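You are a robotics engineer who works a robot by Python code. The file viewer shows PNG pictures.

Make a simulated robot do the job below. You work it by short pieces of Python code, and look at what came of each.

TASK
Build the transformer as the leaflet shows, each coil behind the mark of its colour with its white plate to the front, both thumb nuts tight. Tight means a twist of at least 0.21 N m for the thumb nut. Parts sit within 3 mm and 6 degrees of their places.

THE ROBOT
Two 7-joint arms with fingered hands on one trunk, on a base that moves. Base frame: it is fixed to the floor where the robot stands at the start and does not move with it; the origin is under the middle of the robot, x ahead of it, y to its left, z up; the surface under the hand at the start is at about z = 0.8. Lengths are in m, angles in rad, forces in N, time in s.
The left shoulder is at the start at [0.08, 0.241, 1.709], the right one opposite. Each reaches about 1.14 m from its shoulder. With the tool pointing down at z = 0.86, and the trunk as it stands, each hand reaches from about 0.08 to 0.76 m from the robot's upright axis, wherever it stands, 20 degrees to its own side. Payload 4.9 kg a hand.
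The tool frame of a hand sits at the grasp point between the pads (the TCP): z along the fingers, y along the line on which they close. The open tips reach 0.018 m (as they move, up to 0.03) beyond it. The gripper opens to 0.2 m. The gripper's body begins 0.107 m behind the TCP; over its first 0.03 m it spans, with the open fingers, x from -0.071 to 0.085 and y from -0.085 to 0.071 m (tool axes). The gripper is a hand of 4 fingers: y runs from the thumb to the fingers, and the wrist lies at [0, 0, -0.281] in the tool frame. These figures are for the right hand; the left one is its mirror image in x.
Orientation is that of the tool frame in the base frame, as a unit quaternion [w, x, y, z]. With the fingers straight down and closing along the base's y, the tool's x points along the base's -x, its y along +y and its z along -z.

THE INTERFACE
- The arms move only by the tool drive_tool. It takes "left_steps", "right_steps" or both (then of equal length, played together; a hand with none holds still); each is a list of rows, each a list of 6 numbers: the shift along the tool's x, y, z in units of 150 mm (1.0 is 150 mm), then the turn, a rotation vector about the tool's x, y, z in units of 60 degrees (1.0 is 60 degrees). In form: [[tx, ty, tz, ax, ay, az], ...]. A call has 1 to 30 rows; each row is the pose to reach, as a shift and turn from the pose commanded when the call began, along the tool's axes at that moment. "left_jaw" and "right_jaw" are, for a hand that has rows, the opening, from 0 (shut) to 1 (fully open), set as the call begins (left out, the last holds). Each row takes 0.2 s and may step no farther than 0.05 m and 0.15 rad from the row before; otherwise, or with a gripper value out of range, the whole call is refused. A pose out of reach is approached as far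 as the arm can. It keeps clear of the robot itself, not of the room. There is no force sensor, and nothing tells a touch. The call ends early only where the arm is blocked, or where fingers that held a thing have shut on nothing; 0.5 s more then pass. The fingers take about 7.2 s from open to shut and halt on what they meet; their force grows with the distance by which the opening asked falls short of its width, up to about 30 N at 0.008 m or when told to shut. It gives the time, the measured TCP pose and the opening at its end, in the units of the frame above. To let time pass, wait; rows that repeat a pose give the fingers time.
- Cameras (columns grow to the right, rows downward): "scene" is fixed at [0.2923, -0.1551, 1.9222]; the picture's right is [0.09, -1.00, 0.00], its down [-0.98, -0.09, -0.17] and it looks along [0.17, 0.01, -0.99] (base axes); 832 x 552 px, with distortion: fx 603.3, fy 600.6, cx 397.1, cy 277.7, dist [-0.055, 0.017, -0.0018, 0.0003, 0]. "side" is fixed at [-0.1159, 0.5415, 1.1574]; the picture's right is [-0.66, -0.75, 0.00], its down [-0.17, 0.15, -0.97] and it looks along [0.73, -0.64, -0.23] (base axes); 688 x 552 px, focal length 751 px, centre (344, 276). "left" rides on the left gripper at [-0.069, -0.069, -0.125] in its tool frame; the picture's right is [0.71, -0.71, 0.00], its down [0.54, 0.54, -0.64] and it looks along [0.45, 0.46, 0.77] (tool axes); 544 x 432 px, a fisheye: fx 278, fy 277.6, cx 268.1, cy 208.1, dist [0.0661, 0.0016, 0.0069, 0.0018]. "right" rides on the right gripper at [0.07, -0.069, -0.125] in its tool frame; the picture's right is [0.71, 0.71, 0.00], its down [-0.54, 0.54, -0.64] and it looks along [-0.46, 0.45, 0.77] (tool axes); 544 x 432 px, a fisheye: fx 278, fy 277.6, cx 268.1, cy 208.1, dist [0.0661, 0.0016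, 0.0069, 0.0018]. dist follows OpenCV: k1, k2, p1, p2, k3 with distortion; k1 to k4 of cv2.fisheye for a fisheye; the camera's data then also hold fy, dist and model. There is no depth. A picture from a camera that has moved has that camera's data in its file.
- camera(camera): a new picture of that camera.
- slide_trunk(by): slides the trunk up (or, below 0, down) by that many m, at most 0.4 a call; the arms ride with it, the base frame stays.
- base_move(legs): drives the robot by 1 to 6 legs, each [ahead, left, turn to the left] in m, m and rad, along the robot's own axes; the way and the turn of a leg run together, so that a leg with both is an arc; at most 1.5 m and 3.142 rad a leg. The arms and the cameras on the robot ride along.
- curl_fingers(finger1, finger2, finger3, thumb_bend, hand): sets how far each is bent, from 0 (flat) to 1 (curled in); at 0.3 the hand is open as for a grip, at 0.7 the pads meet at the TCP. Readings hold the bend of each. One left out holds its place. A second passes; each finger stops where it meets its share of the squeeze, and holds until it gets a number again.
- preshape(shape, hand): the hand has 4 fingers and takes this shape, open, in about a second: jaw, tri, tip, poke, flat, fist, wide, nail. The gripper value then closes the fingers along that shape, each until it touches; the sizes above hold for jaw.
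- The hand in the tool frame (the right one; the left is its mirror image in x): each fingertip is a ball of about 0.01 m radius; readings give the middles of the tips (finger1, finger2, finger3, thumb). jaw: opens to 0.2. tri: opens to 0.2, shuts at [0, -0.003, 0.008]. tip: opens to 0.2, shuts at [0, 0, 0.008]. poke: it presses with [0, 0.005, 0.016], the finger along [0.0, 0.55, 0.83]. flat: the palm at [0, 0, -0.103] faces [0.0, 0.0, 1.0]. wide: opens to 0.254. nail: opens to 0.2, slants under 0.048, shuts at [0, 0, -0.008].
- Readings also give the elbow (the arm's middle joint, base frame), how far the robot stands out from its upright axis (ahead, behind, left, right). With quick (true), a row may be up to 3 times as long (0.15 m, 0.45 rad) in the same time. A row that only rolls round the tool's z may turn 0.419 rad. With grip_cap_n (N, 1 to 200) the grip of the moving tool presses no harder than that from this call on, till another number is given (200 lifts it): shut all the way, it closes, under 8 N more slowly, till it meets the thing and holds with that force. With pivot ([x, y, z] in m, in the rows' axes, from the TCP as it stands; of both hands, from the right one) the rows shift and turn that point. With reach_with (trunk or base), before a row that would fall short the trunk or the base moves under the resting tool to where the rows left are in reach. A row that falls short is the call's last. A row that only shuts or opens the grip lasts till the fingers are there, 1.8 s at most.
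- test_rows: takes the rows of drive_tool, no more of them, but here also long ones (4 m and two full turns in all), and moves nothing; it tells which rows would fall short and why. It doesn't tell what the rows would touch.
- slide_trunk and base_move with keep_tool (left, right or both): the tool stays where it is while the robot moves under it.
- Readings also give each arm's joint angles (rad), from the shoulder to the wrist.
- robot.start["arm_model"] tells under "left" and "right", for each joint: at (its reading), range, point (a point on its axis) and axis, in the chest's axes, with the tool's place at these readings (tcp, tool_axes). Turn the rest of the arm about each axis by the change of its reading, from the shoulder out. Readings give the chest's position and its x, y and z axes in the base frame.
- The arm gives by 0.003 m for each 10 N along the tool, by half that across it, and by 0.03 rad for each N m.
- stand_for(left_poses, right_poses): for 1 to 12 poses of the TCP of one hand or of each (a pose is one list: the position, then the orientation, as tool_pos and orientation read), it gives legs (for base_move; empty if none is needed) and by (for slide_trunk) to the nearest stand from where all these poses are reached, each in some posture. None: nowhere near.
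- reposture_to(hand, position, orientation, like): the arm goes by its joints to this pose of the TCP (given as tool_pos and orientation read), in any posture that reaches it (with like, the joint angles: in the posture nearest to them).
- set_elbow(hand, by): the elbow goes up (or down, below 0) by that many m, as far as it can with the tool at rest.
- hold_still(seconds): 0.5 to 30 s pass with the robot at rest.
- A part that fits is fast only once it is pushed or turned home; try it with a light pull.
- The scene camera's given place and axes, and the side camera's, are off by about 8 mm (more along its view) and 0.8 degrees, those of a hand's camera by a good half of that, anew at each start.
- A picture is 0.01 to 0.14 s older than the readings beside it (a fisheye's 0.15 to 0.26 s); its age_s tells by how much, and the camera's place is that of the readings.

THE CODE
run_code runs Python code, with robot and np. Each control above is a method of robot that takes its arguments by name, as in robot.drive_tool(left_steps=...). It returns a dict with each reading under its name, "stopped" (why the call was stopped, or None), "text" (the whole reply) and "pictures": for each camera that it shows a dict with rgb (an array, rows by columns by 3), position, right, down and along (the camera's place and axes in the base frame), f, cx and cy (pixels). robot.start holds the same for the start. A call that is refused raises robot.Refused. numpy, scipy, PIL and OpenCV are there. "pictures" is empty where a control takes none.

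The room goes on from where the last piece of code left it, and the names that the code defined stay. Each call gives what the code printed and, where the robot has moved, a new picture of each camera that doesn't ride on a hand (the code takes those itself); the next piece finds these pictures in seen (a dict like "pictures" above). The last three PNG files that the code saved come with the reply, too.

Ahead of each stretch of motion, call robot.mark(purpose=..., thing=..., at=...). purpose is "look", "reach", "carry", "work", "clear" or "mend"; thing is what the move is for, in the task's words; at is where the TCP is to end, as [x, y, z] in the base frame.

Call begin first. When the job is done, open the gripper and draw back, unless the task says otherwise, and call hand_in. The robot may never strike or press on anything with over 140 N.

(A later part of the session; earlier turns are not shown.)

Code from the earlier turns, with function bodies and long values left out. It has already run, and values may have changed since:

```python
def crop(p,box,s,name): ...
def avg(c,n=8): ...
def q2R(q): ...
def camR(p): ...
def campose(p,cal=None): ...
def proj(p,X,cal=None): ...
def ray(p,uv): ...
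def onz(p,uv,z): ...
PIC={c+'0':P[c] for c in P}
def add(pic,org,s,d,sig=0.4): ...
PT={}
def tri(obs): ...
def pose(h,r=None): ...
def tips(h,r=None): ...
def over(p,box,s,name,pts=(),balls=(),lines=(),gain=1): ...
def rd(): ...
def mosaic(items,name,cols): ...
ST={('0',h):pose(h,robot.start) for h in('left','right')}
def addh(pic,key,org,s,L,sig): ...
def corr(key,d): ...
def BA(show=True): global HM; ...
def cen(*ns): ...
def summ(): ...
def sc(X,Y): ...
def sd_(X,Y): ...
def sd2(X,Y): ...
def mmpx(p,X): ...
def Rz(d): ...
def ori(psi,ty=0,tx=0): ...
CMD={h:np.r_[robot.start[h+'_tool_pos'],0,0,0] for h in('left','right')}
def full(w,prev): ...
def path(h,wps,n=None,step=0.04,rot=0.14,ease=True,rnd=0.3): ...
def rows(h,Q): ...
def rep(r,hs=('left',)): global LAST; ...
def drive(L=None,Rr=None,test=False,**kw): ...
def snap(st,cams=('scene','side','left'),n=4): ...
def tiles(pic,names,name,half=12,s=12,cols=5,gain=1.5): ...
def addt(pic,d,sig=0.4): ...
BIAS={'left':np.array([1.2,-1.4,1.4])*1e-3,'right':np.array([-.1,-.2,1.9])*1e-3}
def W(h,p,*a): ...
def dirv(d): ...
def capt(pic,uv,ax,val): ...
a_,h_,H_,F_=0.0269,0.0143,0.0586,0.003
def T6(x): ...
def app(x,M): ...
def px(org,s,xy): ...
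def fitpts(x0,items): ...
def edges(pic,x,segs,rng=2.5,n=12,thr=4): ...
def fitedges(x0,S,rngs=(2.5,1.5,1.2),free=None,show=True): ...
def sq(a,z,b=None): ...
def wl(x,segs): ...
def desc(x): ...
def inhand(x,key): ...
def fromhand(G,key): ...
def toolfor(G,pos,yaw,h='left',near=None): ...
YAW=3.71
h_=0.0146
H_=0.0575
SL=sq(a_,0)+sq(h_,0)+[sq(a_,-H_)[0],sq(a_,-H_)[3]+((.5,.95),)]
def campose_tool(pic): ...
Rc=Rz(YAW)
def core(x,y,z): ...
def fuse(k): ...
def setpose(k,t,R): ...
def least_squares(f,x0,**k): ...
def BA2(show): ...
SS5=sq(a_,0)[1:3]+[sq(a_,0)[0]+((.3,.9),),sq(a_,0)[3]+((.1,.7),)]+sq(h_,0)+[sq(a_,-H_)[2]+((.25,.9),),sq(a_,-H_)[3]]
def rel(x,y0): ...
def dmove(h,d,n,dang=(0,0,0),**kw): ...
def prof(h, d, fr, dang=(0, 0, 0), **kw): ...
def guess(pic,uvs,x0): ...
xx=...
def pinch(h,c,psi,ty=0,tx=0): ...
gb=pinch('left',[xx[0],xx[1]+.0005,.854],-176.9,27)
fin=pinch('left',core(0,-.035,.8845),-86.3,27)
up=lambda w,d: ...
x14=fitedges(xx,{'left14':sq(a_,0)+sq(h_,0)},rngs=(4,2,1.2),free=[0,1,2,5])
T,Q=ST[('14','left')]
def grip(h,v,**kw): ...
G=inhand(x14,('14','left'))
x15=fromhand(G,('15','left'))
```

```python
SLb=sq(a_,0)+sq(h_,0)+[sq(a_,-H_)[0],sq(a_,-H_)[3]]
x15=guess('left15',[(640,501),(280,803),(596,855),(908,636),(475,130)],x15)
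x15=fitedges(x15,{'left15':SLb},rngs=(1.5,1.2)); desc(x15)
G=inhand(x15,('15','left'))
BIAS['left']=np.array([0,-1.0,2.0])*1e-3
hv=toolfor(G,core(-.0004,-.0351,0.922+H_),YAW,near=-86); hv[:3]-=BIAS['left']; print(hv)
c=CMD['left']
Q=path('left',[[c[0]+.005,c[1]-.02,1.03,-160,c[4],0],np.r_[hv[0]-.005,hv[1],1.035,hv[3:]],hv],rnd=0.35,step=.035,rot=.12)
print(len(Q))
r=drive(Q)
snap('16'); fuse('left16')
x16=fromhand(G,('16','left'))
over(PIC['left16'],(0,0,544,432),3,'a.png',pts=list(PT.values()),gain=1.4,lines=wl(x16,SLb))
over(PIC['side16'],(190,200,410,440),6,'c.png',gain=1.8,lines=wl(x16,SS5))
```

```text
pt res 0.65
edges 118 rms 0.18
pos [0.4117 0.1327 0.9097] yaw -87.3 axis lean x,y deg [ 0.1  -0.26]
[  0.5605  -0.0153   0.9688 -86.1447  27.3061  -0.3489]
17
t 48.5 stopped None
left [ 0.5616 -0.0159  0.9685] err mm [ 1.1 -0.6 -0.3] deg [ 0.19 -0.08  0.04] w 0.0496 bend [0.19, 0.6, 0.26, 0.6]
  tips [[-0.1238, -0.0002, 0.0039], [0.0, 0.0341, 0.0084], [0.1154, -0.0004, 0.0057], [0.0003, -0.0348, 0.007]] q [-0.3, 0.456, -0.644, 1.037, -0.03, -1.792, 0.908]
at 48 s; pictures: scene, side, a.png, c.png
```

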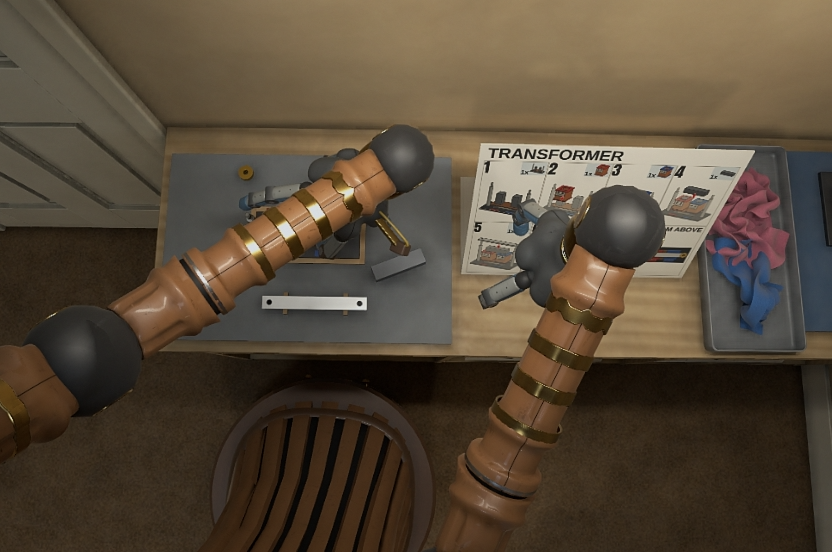

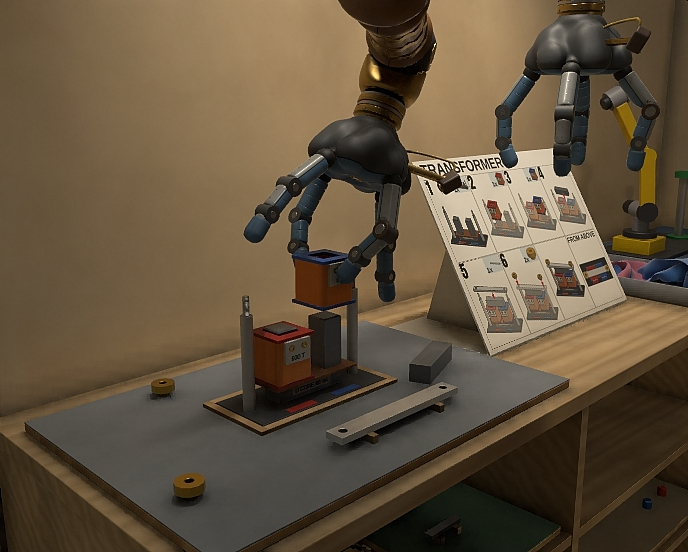

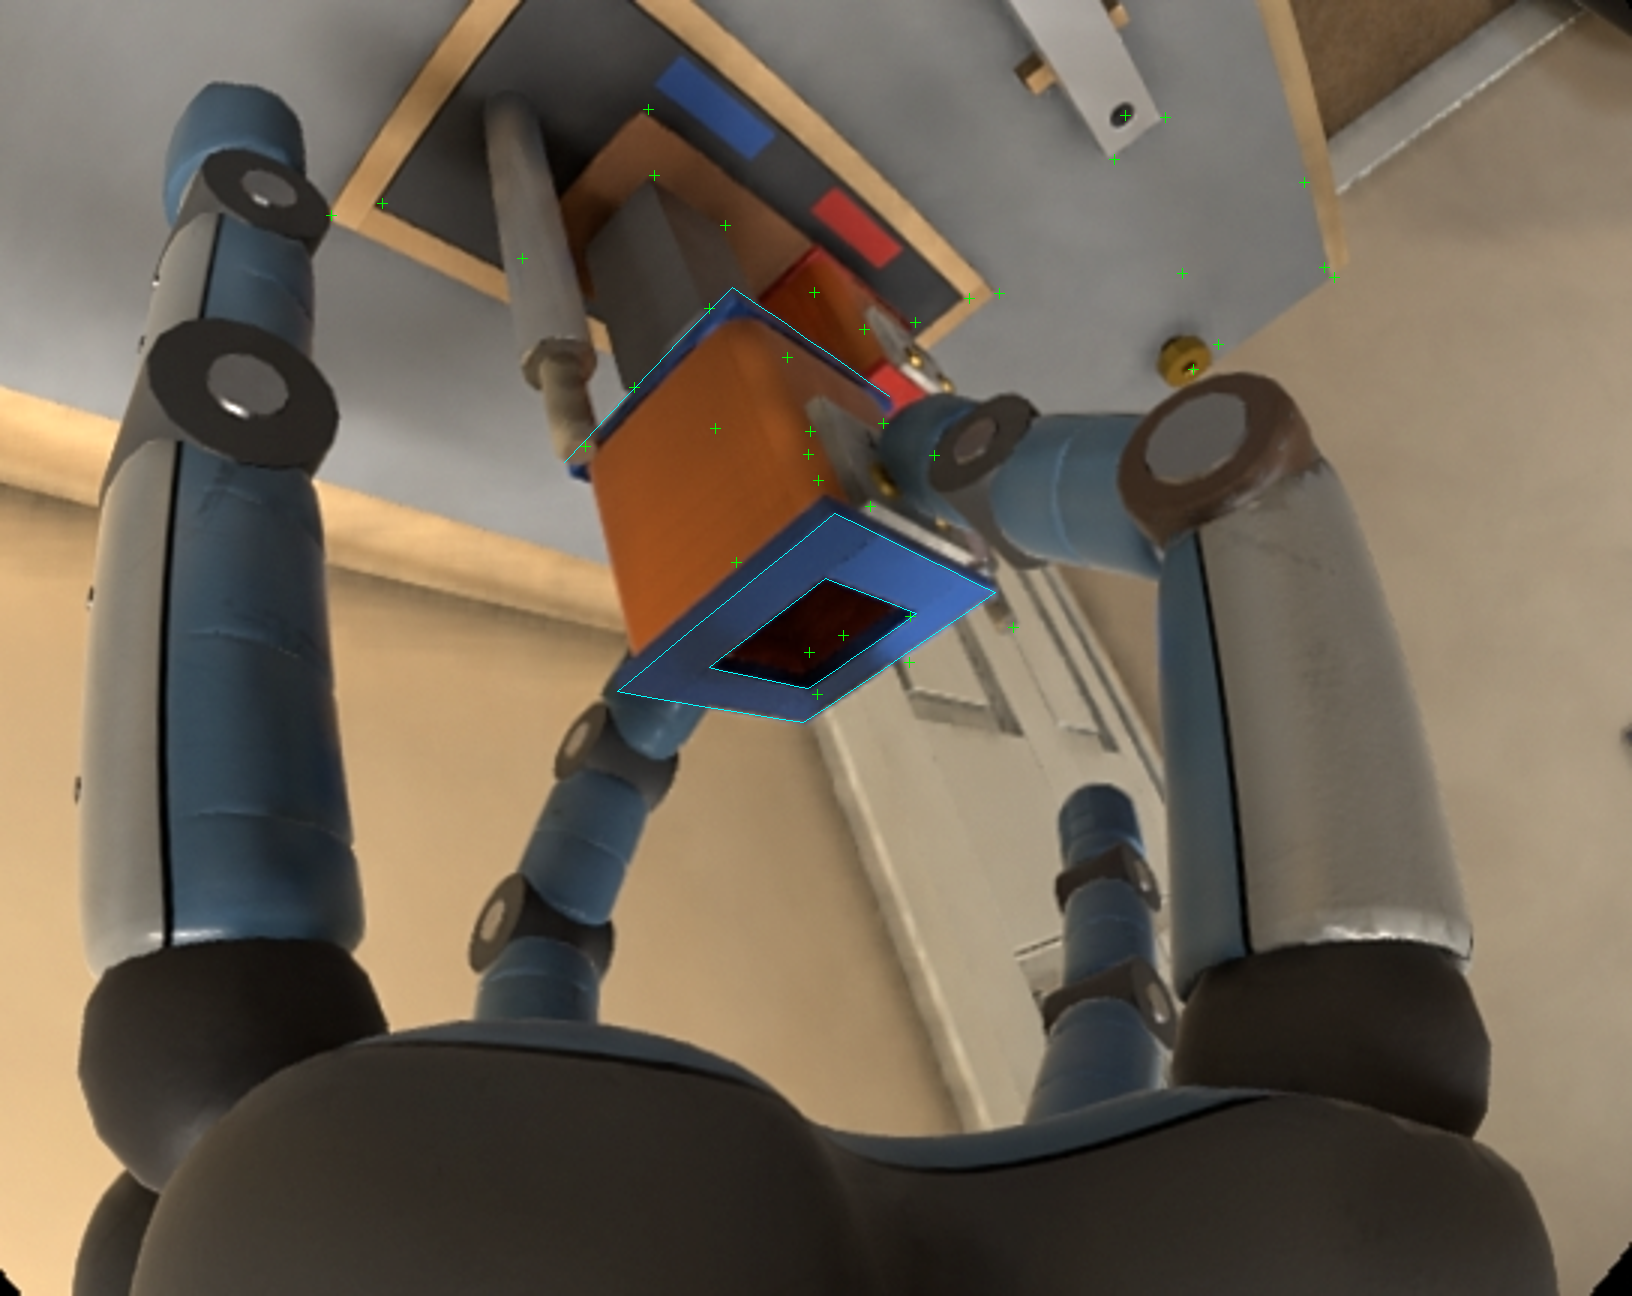

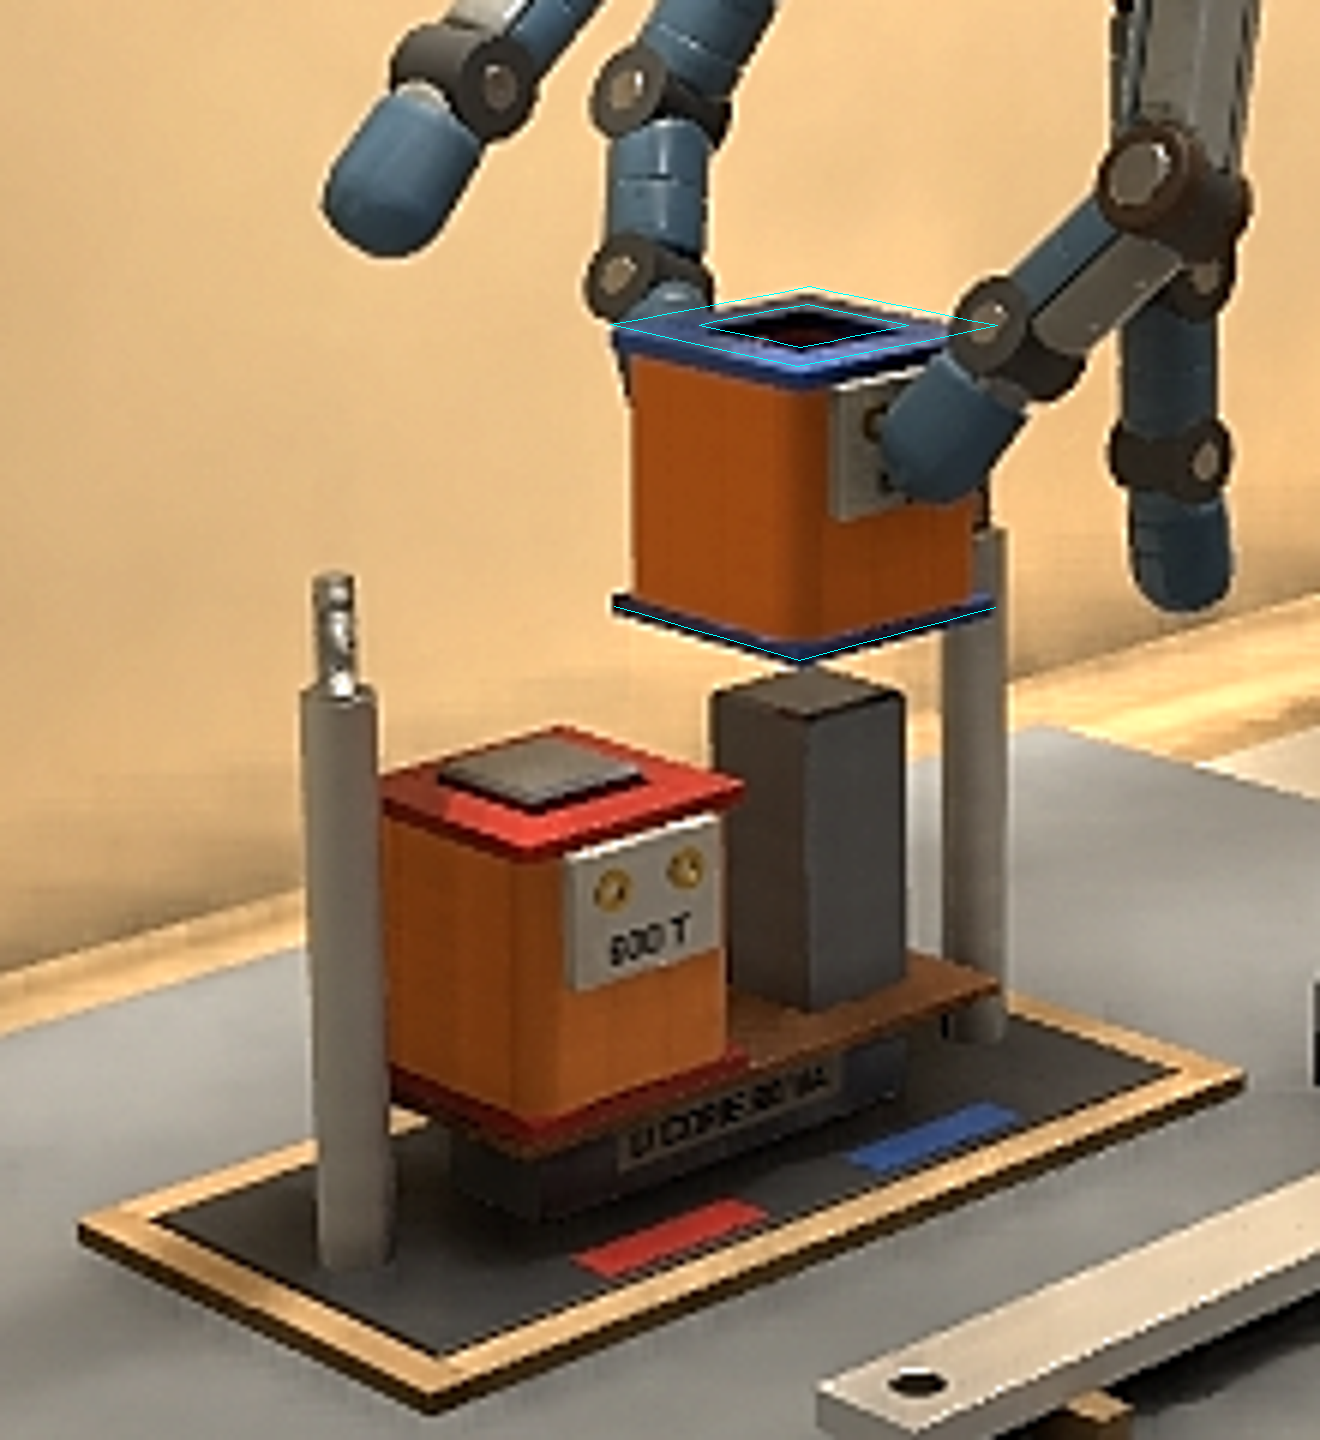

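```python
tiles('left16',['shNR','rbNR','rbNL','rNR','pR','pL','frNL','fiNL','frFR','fiFR','hL','barFL','barNL','nB','bdNL'],'a.png',gain=1.5)
```

```text
at 48 s; pictures: a.png
```

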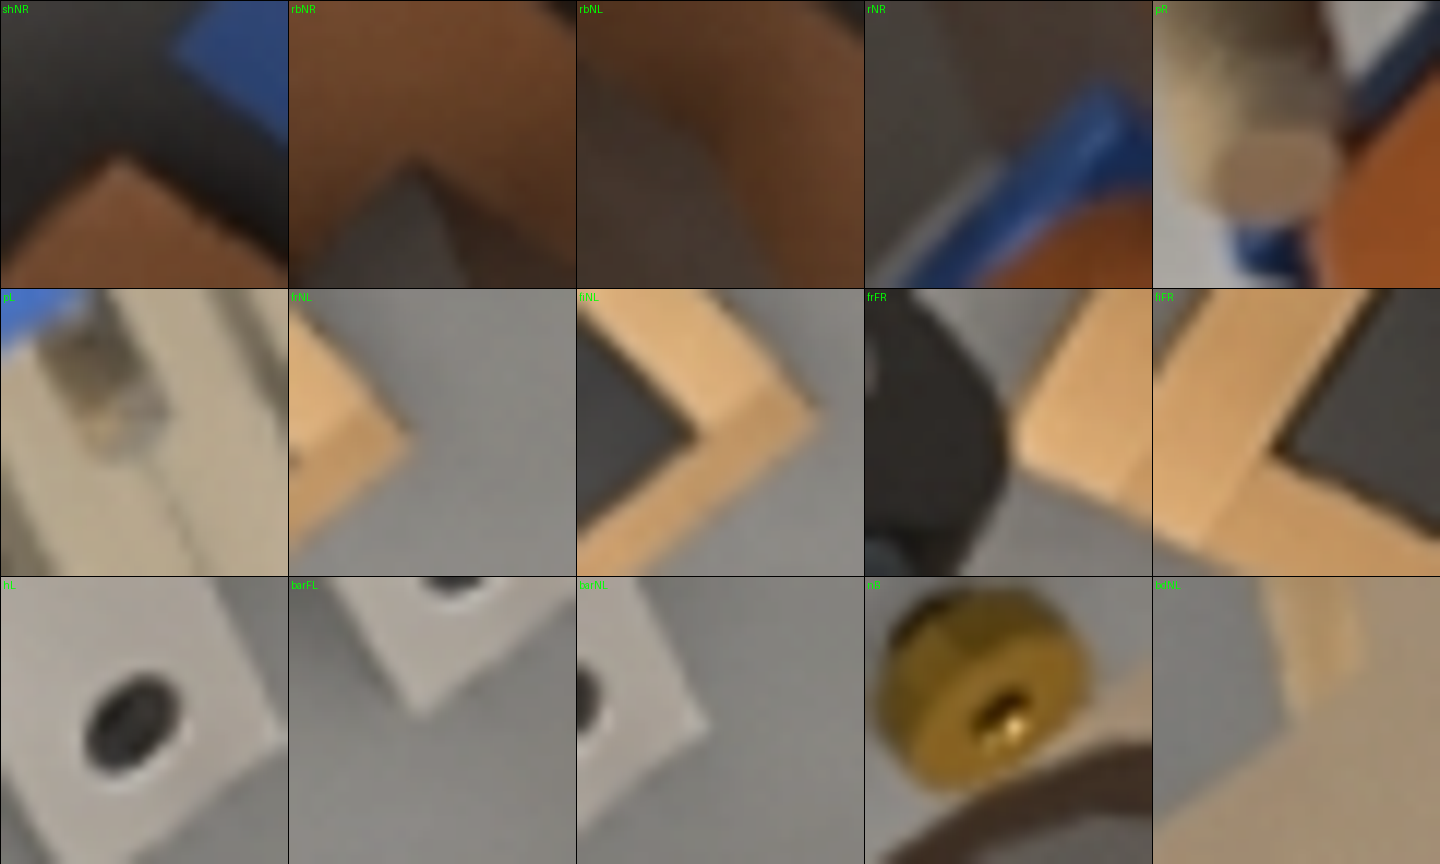

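```python
addt('left16',dict(shNR=(122,158),rbNR=(414,157),rbNL=(698,135),rNR=(985,155),pR=(1273,176),pL=(133,440),frNL=(416,443),fiNL=(704,436),frFR=(1005,457),fiFR=(1266,455),hL=(133,727),barFL=(420,722),barNL=(713,728),nB=(1002,721),bdNL=(1297,732)),0.4)
BA2(['pL','pR','nA','nB','hL','hR']); summ()
mid=cen('pL','pR')
for n in ['rbNR','rbNL','rFL','rFR','rNL','rNR']: print(n,Rc.T@(PT[n]-[mid[0],mid[1],0])*1000)
ST[('16c','left')]=PIC['left16']['tool']
x16=fitedges(fromhand(G,('16c','left')),{'left16':SLb},rngs=(2,1.2)); desc(x16); rel(x16,-.0351)
x16b=fitedges(x16,{'left16':SLb,'side16':SS5},rngs=(1.5,1.2)); desc(x16b); rel(x16b,-.0351)
print('finger3',Rc.T@(tips('left')[2]-core(0,0,0))*1000)
over(PIC['side16'],(270,230,380,380),8,'c.png',gain=1.8,lines=wl(x16b,SS5)+wl(x16b,sq(h_,-H_-.02)))
```

```text
scene [ 0.0018 -0.0039  0.0098  0.0021  0.0121  0.0083] [0.0027 0.0027 0.0022 0.0025 0.0025 0.0014]
side [-0.0027 -0.0053  0.0066 -0.0049 -0.0052  0.0016] [0.0012 0.0011 0.0016 0.0011 0.0013 0.0009]
left [ 0.002  -0.0007  0.0008 -0.0022  0.0037 -0.0026] [0.0003 0.0004 0.0006 0.0013 0.0013 0.0011]
right [-0.0033  0.0031 -0.0069  0.0011  0.001  -0.0039] [0.0003 0.0004 0.0006 0.0017 0.0018 0.0015]
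[ 0.1069  0.0102 -0.0178  0.0932  0.011  -0.0571  0.093   0.0115 -0.057 ] [0.0003 0.0002 0.0005 0.0003 0.0002 0.0005 0.0003 0.0003 0.0006]
('0', 'left') [ 0.0003 -0.     -0.0002  0.0004 -0.0005  0.0006]
('0', 'right') [ 0.0002  0.0001  0.0003  0.0001 -0.0001  0.0002]
('1', 'left') [ 0.0001  0.0002 -0.0006  0.0007  0.0001 -0.0003]
('1', 'right') [-0.0001 -0.0003 -0.0004 -0.0008  0.0003 -0.0001]
('16', 'left') [-0.001   0.0004 -0.      0.001  -0.0001  0.0005]
('5', 'left') [ 0.0002 -0.0004  0.0011  0.0018 -0.     -0.0001]
scene0 rms 0.31 []
side0 rms 0.35 []
right0 rms 0.58 [('rNR', 1.2)]
left0 rms 0.36 []
left1 rms 0.35 []
right1 rms 0.49 []
left5 rms 0.33 []
side5 rms 0.26 []
left16 rms 0.35 []
hand marks [0.1 0.3 0.3 0.2 0.7 0.5 0.1 0.3 0.3 0.5 0.9 0.  1.3 0.3 0.4 0.2 0.8 0.9 0.6 0.  0.6 0.5 0.7 0.6]
pL [0.554  0.103  0.9482] [0.0005 0.0006 0.0007]
pR [ 0.5644 -0.0602  0.9483] [0.0005 0.0005 0.0007]
nA [0.6687 0.1489 0.8263] [0.0006 0.0006 0.0008]
nB [0.4408 0.2438 0.8263] [0.0006 0.0006 0.0008]
hL [0.4254 0.0756 0.8272] [0.0005 0.0005 0.0008]
hR [ 0.4357 -0.0881  0.8272] [0.0006 0.0006 0.0008]
legL [0.5567 0.0558 0.9013] legR [ 0.5611 -0.0138  0.9013] mid posts [0.5592 0.0214 0.9483]
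posts 0.16358325512353958 3.6773578199001054
frame 0.21603660626153162 3.671288882448448
red [0.6607 0.2243 0.8683] blue [0.4131 0.1379 0.8683] yoke [ 0.5132 -0.1529  0.8335]
rbNR [-14.1963 -48.9487 840.3079]
rbNL [-14.2416 -21.8497 840.185 ]
rFL [ 13.0003 -21.3048 901.3203]
rFR [ 12.7915 -48.7392 901.3483]
rNL [-13.7338 -22.0187 901.2179]
rNR [-13.7613 -48.9511 901.1528]
edges 112 rms 0.23
pos [ 0.5598 -0.0128  0.9771] yaw 4.26 axis lean x,y deg [-0.23 -0.68]
 rel [ -1.6265   0.8696 977.0563]
 rel [ -1.3489   1.5404 919.5609]
edges 231 rms 0.34
pos [ 0.5602 -0.0118  0.9763] yaw 4.31 axis lean x,y deg [-0.36 -0.7 ]
 rel [ -1.1084   1.915  976.3451]
 rel [ -0.7008   2.5944 918.8506]
finger3 [  -0.9744   67.5997 1016.7032]
at 48 s; pictures: c.png
```

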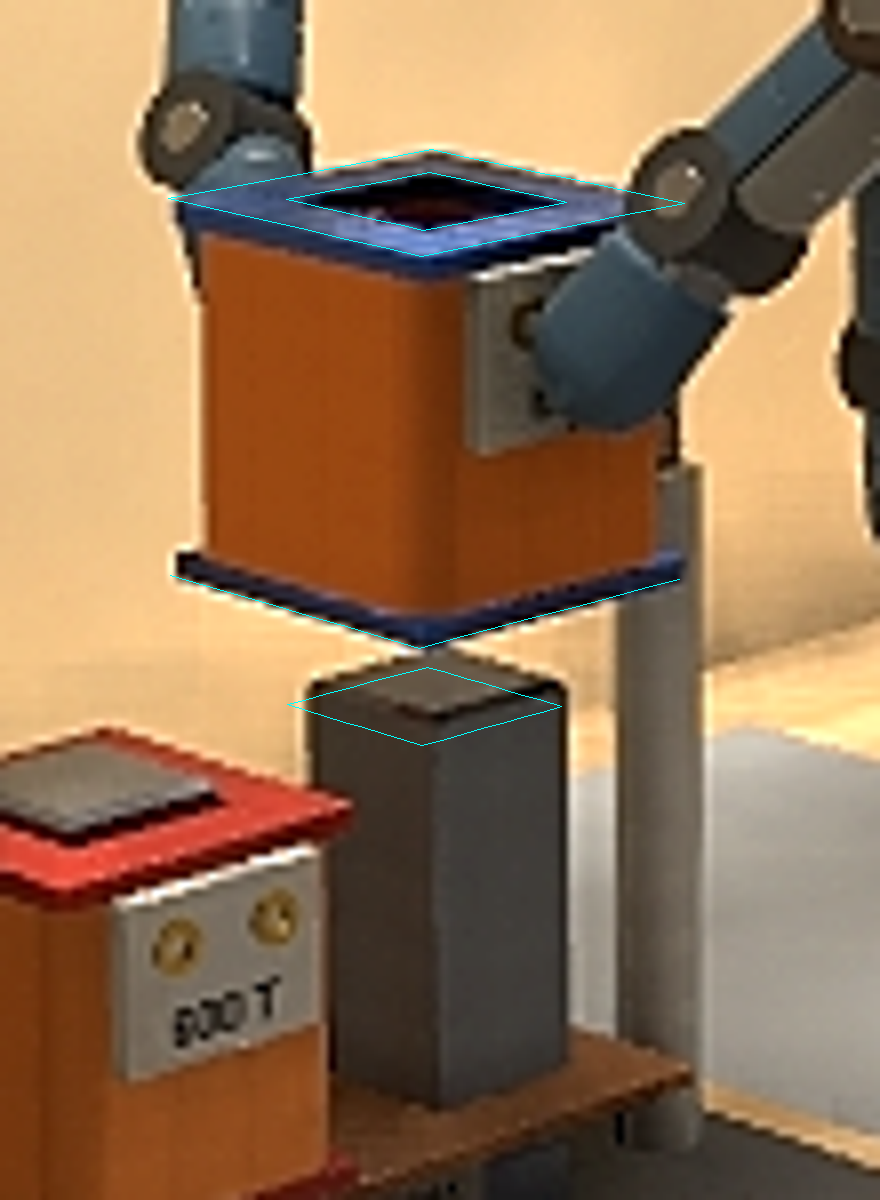

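```python
G=inhand(x16,('16c','left'))
r=prof('left',Rc@[.0008,-.0015,-.026],[.1,.32,.52,.66,.78,.9,1],dang=(-.5,-.5,0))
snap('17'); fuse('left17')
x17=fromhand(G,('17','left')); rel(x17,-.0351)
over(PIC['left17'],(130,0,400,290),4,'a.png',gain=1.4,lines=wl(x17,SLb))
over(PIC['side17'],(220,230,400,420),7,'c.png',gain=1.8,lines=wl(x17,SS5))
```

```text
t 50.1 stopped None
left [ 0.5607 -0.0192  0.9434] err mm [-0.7 -2.4  0.6] deg [ 0.19  0.06 -0.01] w 0.0496 bend [0.19, 0.6, 0.26, 0.6]
  tips [[-0.1238, -0.0002, 0.0039], [0.0, 0.0341, 0.0084], [0.1154, -0.0004, 0.0057], [0.0003, -0.0348, 0.007]] q [-0.328, 0.473, -0.637, 0.948, -0.014, -1.716, 0.916]
 rel [ -1.4329  -2.4938 952.4443]
 rel [ -1.3498  -2.3893 894.9444]
at 50 s; pictures: scene, side, a.png, c.png
```

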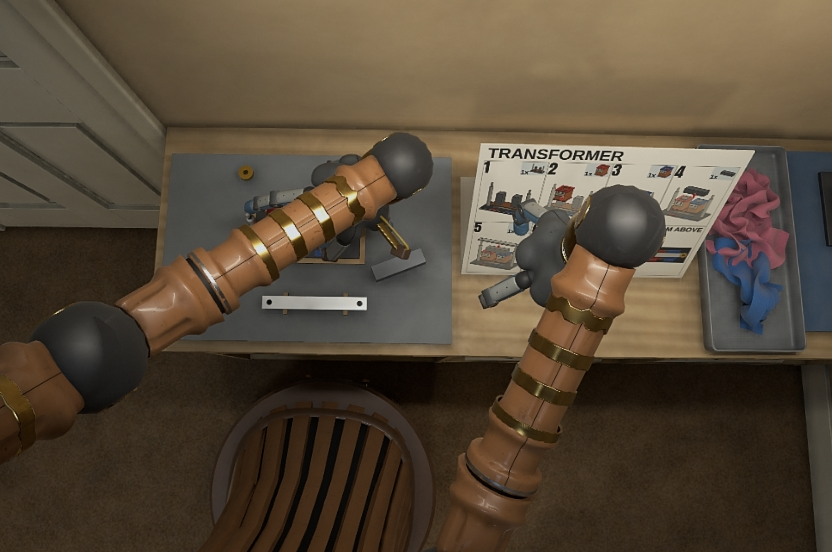

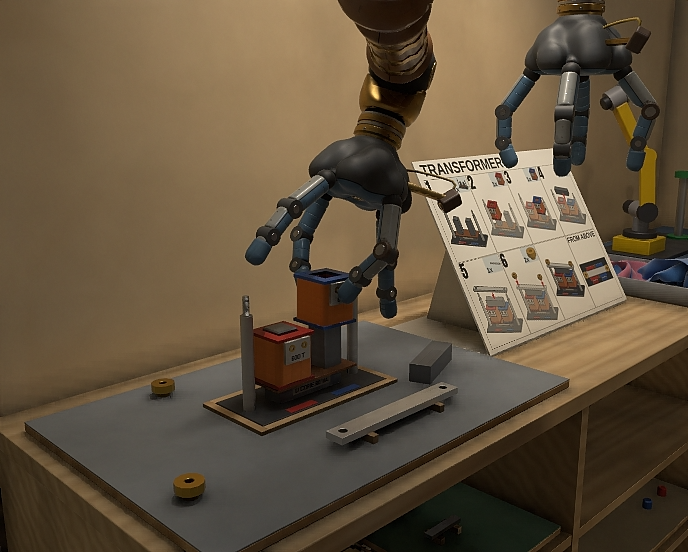

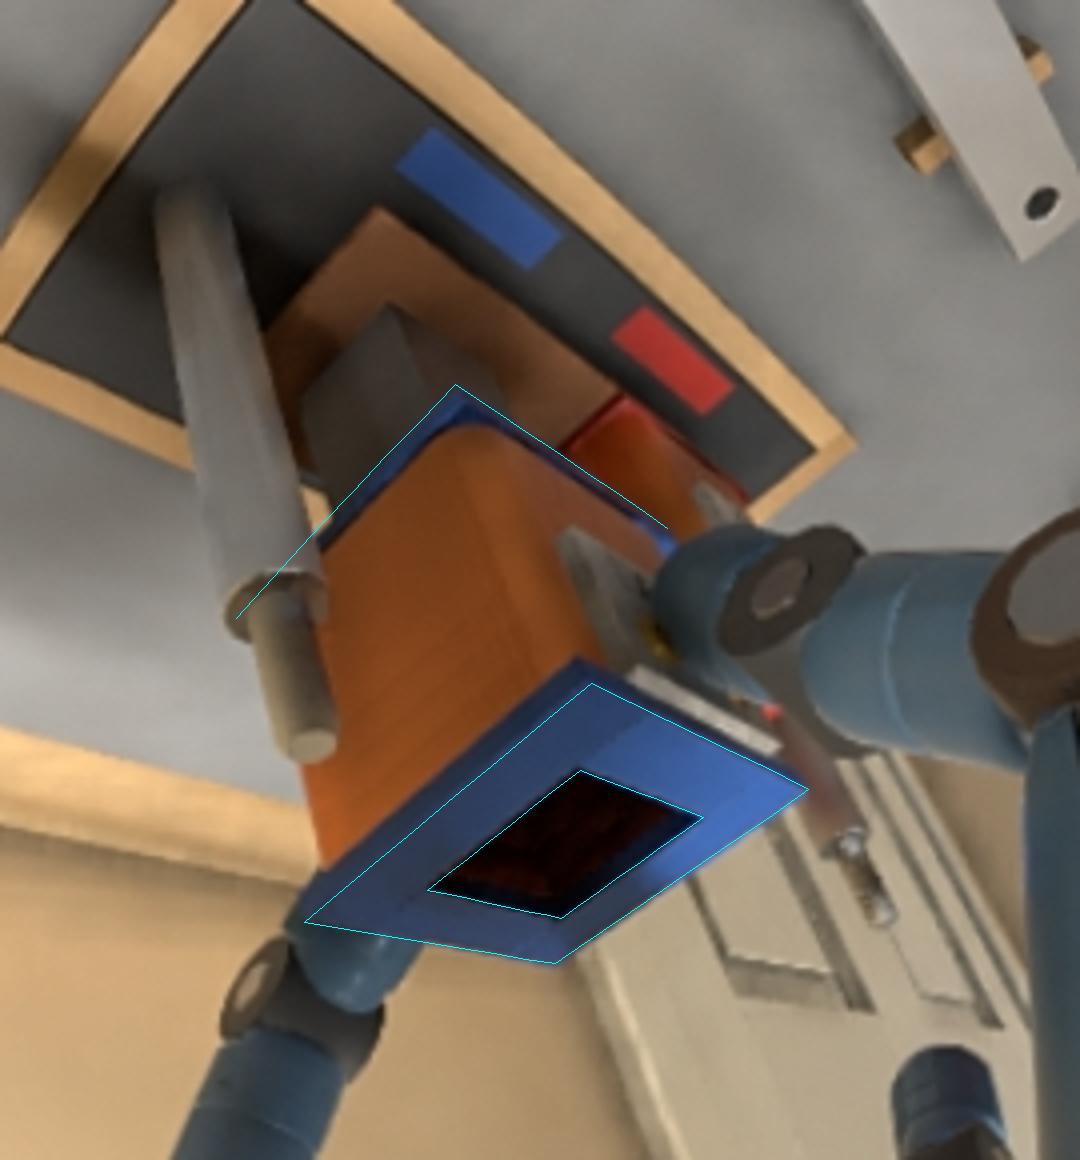

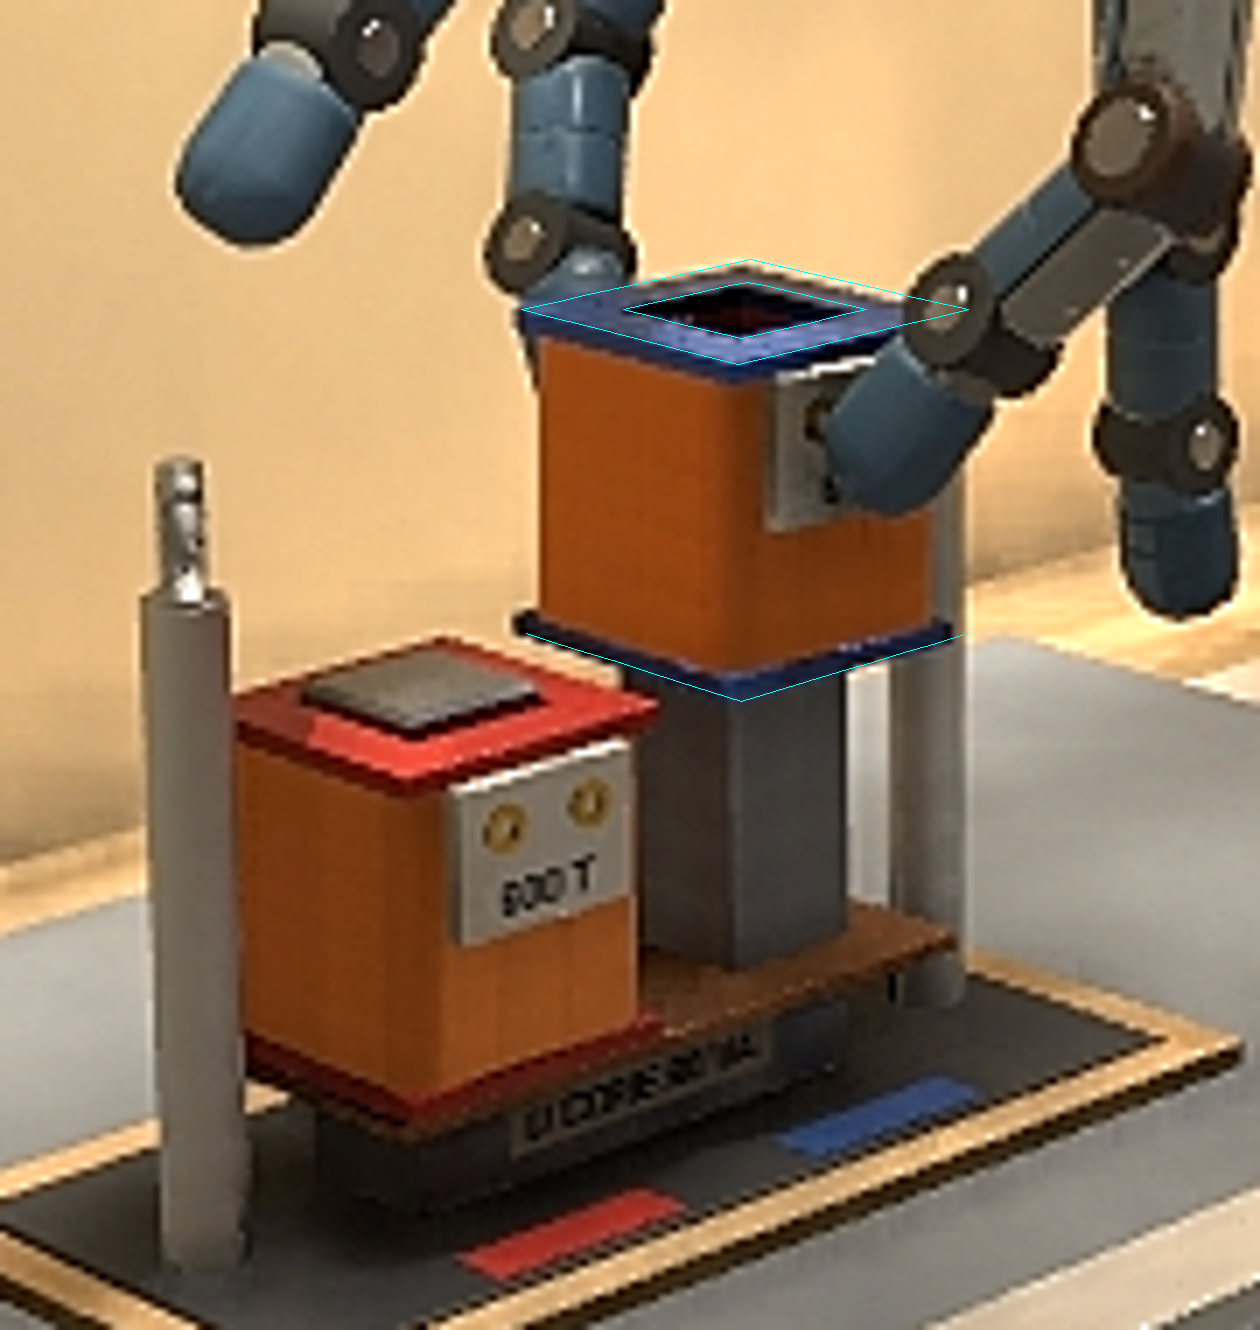

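```python
r=prof('left',[0.0002,0.0007,-.0540],[.07,.18,.32,.46,.6,.73,.84,.93,1])
snap('18'); fuse('left18')
xs2=np.r_[core(-.0004,-.0353,.8405+H_),0,0,np.radians(YAW)]
over(PIC['left18'],(130,0,400,290),4,'a.png',gain=1.4,lines=wl(xs2,SLb))
over(PIC['side18'],(220,250,400,440),7,'c.png',gain=1.8,lines=wl(xs2,SS5))
```

```text
t 52.2 stopped None
left [ 0.5608 -0.0183  0.8907] err mm [-0.8 -2.2  1.9] deg [ 0.33  0.09 -0.09] w 0.0496 bend [0.19, 0.6, 0.26, 0.6]
  tips [[-0.1238, -0.0002, 0.0039], [0.0, 0.0341, 0.0084], [0.1154, -0.0004, 0.0057], [0.0003, -0.0348, 0.007]] q [-0.419, 0.543, -0.614, 0.681, 0.031, -1.531, 0.953]
at 52 s; pictures: scene, side, a.png, c.png
```

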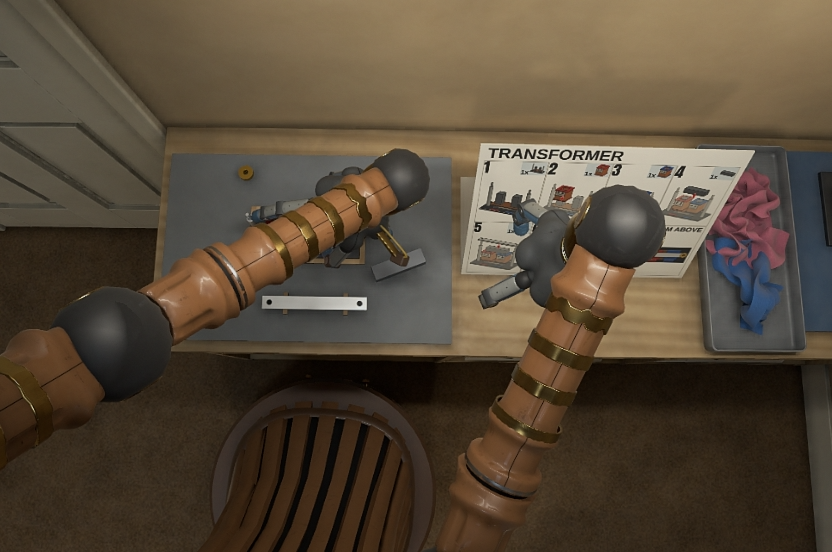

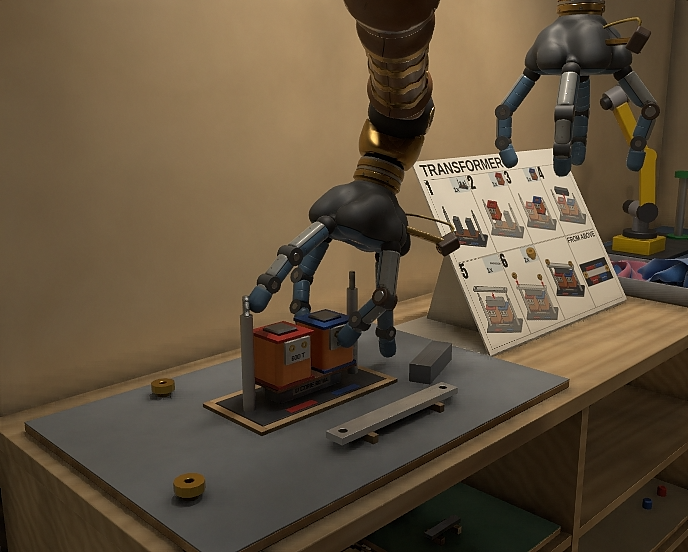

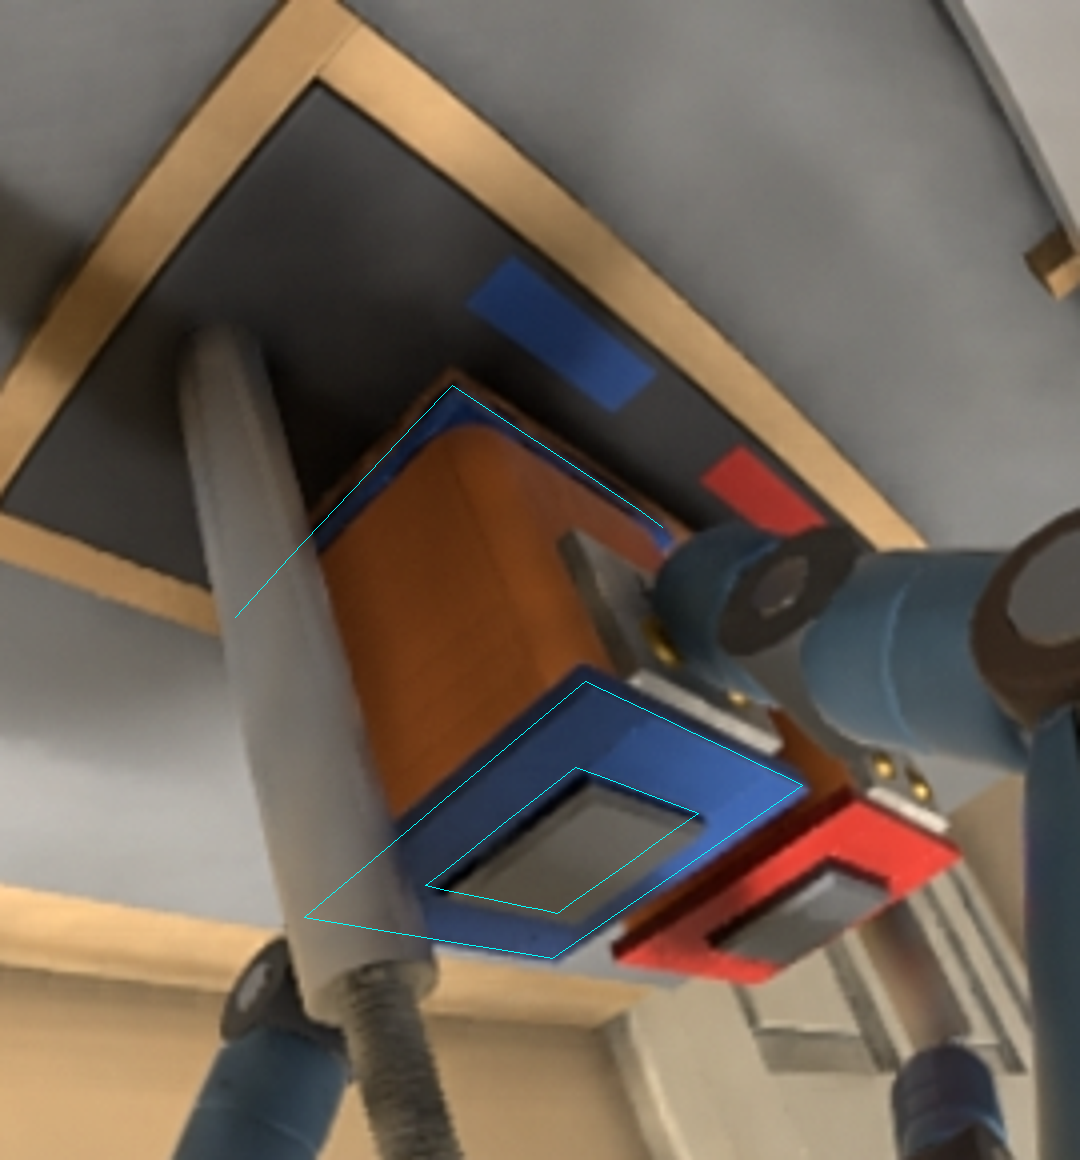

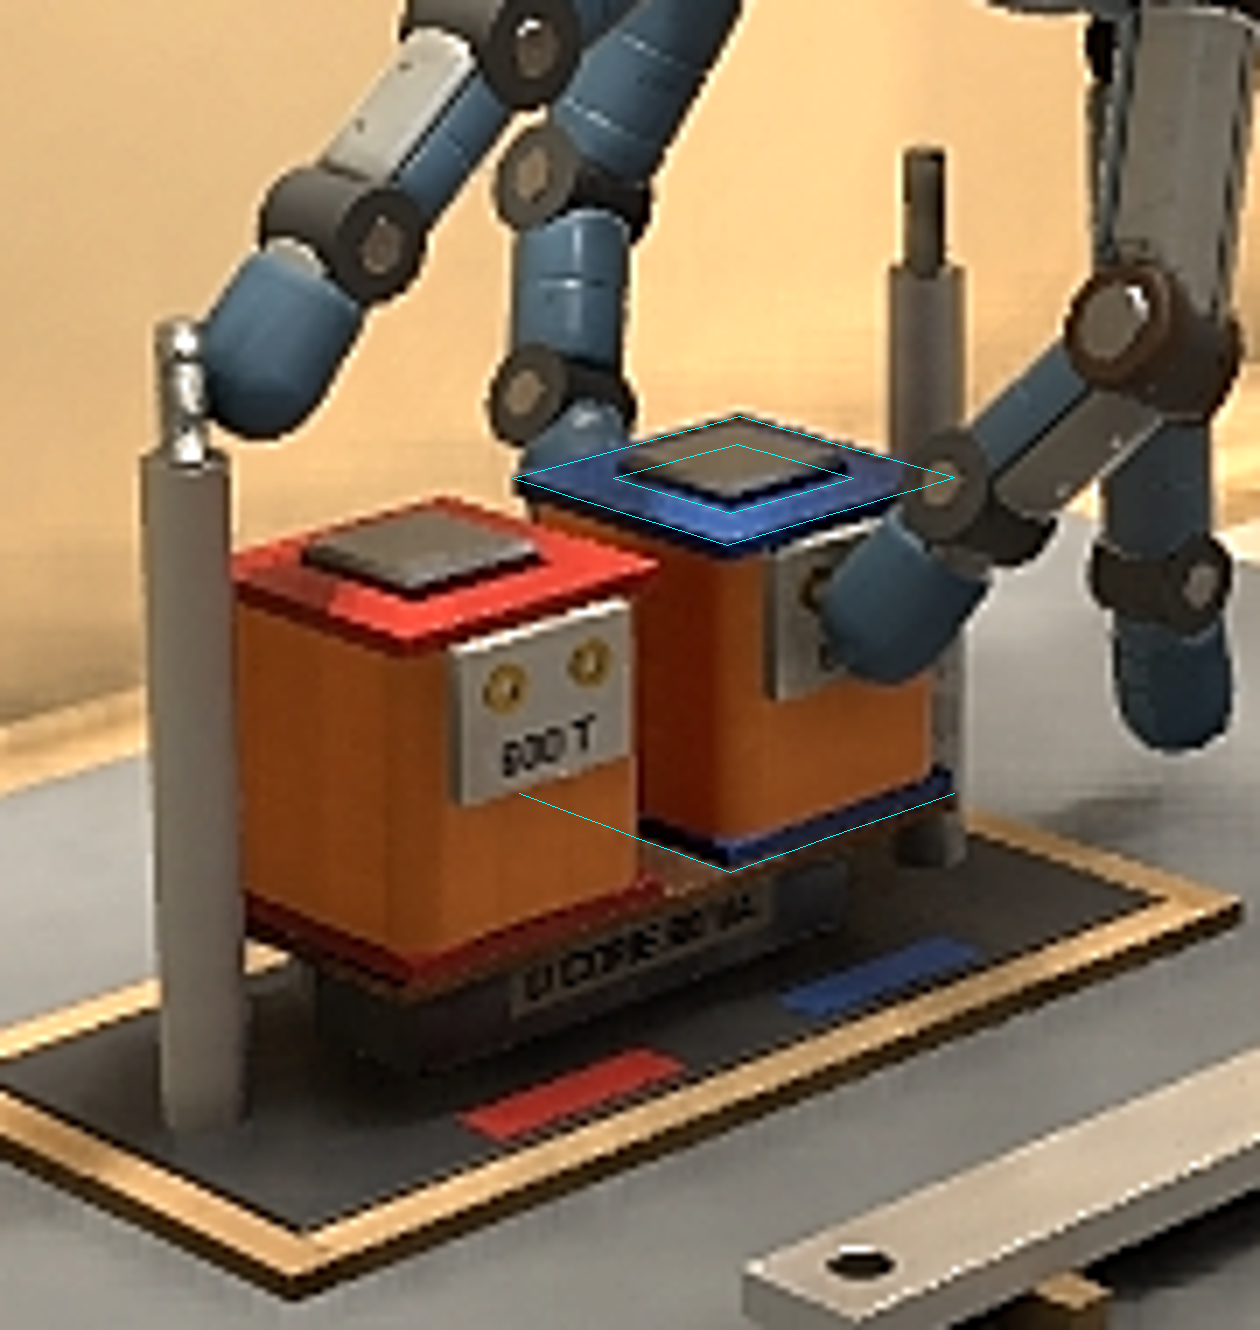

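```python
robot.mark(purpose='clear',thing='blue coil',at=[0.47,0.33,1.02])
r=robot.curl_fingers(finger1=0.19,finger3=0.28,finger2=0.53,thumb_bend=0.53,hand='left'); rep(r)
c=CMD['left']
QL=path('left',[[c[0],c[1],1.03,-86,14,0],[0.47,0.33,1.02,35,0,0]],rnd=0.3,step=.035,rot=.13)
yk=cen('yFL','yFR','yNL','yNR')
BIAS['right']=np.array([-.2,.3,1.0])*1e-3
QR=path('right',[W('right',[yk[0]-.01,yk[1]-.01,1.0],-105),W('right',[yk[0],yk[1],0.885],-109.4)],n=len(QL)-8)
QR=np.r_[[CMD['right']]*8,QR]
print(len(QL)); print(QL[:9])
drive(QL,QR,test=True)
robot.mark(purpose='reach',thing='yoke',at=[float(yk[0]),float(yk[1]),0.832])
r=drive(QL,QR,right_jaw=0.35,grip_cap_n=25)
snap('19',('scene','side','right')); fuse('right19')
over(PIC['right19'],(0,0,544,432),3,'a.png',pts=list(PT.values()),gain=1.4)
```

```text
t 54.1 stopped None
left [ 0.5621 -0.0183  0.8906] err mm [ 0.5 -2.2  1.8] deg [ 0.2  -0.09 -0.04] w 0.1176 bend [0.2, 0.53, 0.28, 0.53]
  tips [[-0.1224, 0.0002, 0.0044], [0.0002, 0.0525, 0.0069], [0.1131, -0.0001, 0.007], [0.0006, -0.0518, 0.0084]] q [-0.419, 0.543, -0.614, 0.679, 0.031, -1.527, 0.953]
21
[[  0.5616  -0.0161   0.9059 -86.5667  25.2578  -0.3068]
 [  0.5616  -0.0161   0.94   -86.4108  22.1614  -0.2224]
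 [  0.5616  -0.0161   0.9742 -86.255   19.0649  -0.138 ]
 [  0.5597  -0.0092   1.0064 -83.6824  15.8442  -0.0579]
 [  0.5545   0.0106   1.0189 -76.7038  13.8573  -0.0256]
 [  0.5491   0.031    1.0239 -69.5644  12.5265  -0.0117]
 [  0.5437   0.0515   1.0263 -62.385   11.4286  -0.0044]
 [  0.5383   0.0721   1.027  -55.1851  10.4731  -0.0011]
 [  0.5328   0.0927   1.0269 -47.9744   9.6003   0.    ]]
every row is in reach
left fingertips at the last pose, as now bent (base frame): [[0.57, 0.399, 1.017], [0.44, 0.372, 1.013], [0.377, 0.264, 1.014], [0.499, 0.286, 1.013]]
right fingertips at the last pose, as now bent (base frame): [[0.538, -0.079, 0.877], [0.586, -0.18, 0.877], [0.486, -0.228, 0.877], [0.436, -0.127, 0.877]]
t 59.4 stopped None
left [0.4708 0.3288 1.0228] err mm [ 0.8 -1.2  2.8] deg [ 0.22  0.07 -0.09] w 0.1223 bend [0.19, 0.53, 0.28, 0.53]
  tips [[-0.1275, -0.0007, -0.0015], [0.0002, 0.0521, 0.0085], [0.1131, -0.0001, 0.007], [0.0006, -0.0518, 0.0084]] q [0.286, -0.127, -0.059, 1.906, -0.01, -1.775, 1.951]
right [ 0.5119 -0.1528  0.8846] err mm [-1.5  0.4  0.6] deg [0.09 0.07 0.02] w 0.0697 bend [0.56, 0.56, 0.56, 0.56]
  tips [[0.0449, 0.0003, 0.008], [0.0003, 0.0445, 0.0083], [-0.045, -0.0001, 0.0076], [-0.0001, -0.0448, 0.0083]] q [0.342, -0.017, -0.536, 1.459, -0.01, -1.443, 0.534]
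at 59 s; pictures: scene, side, a.png
```

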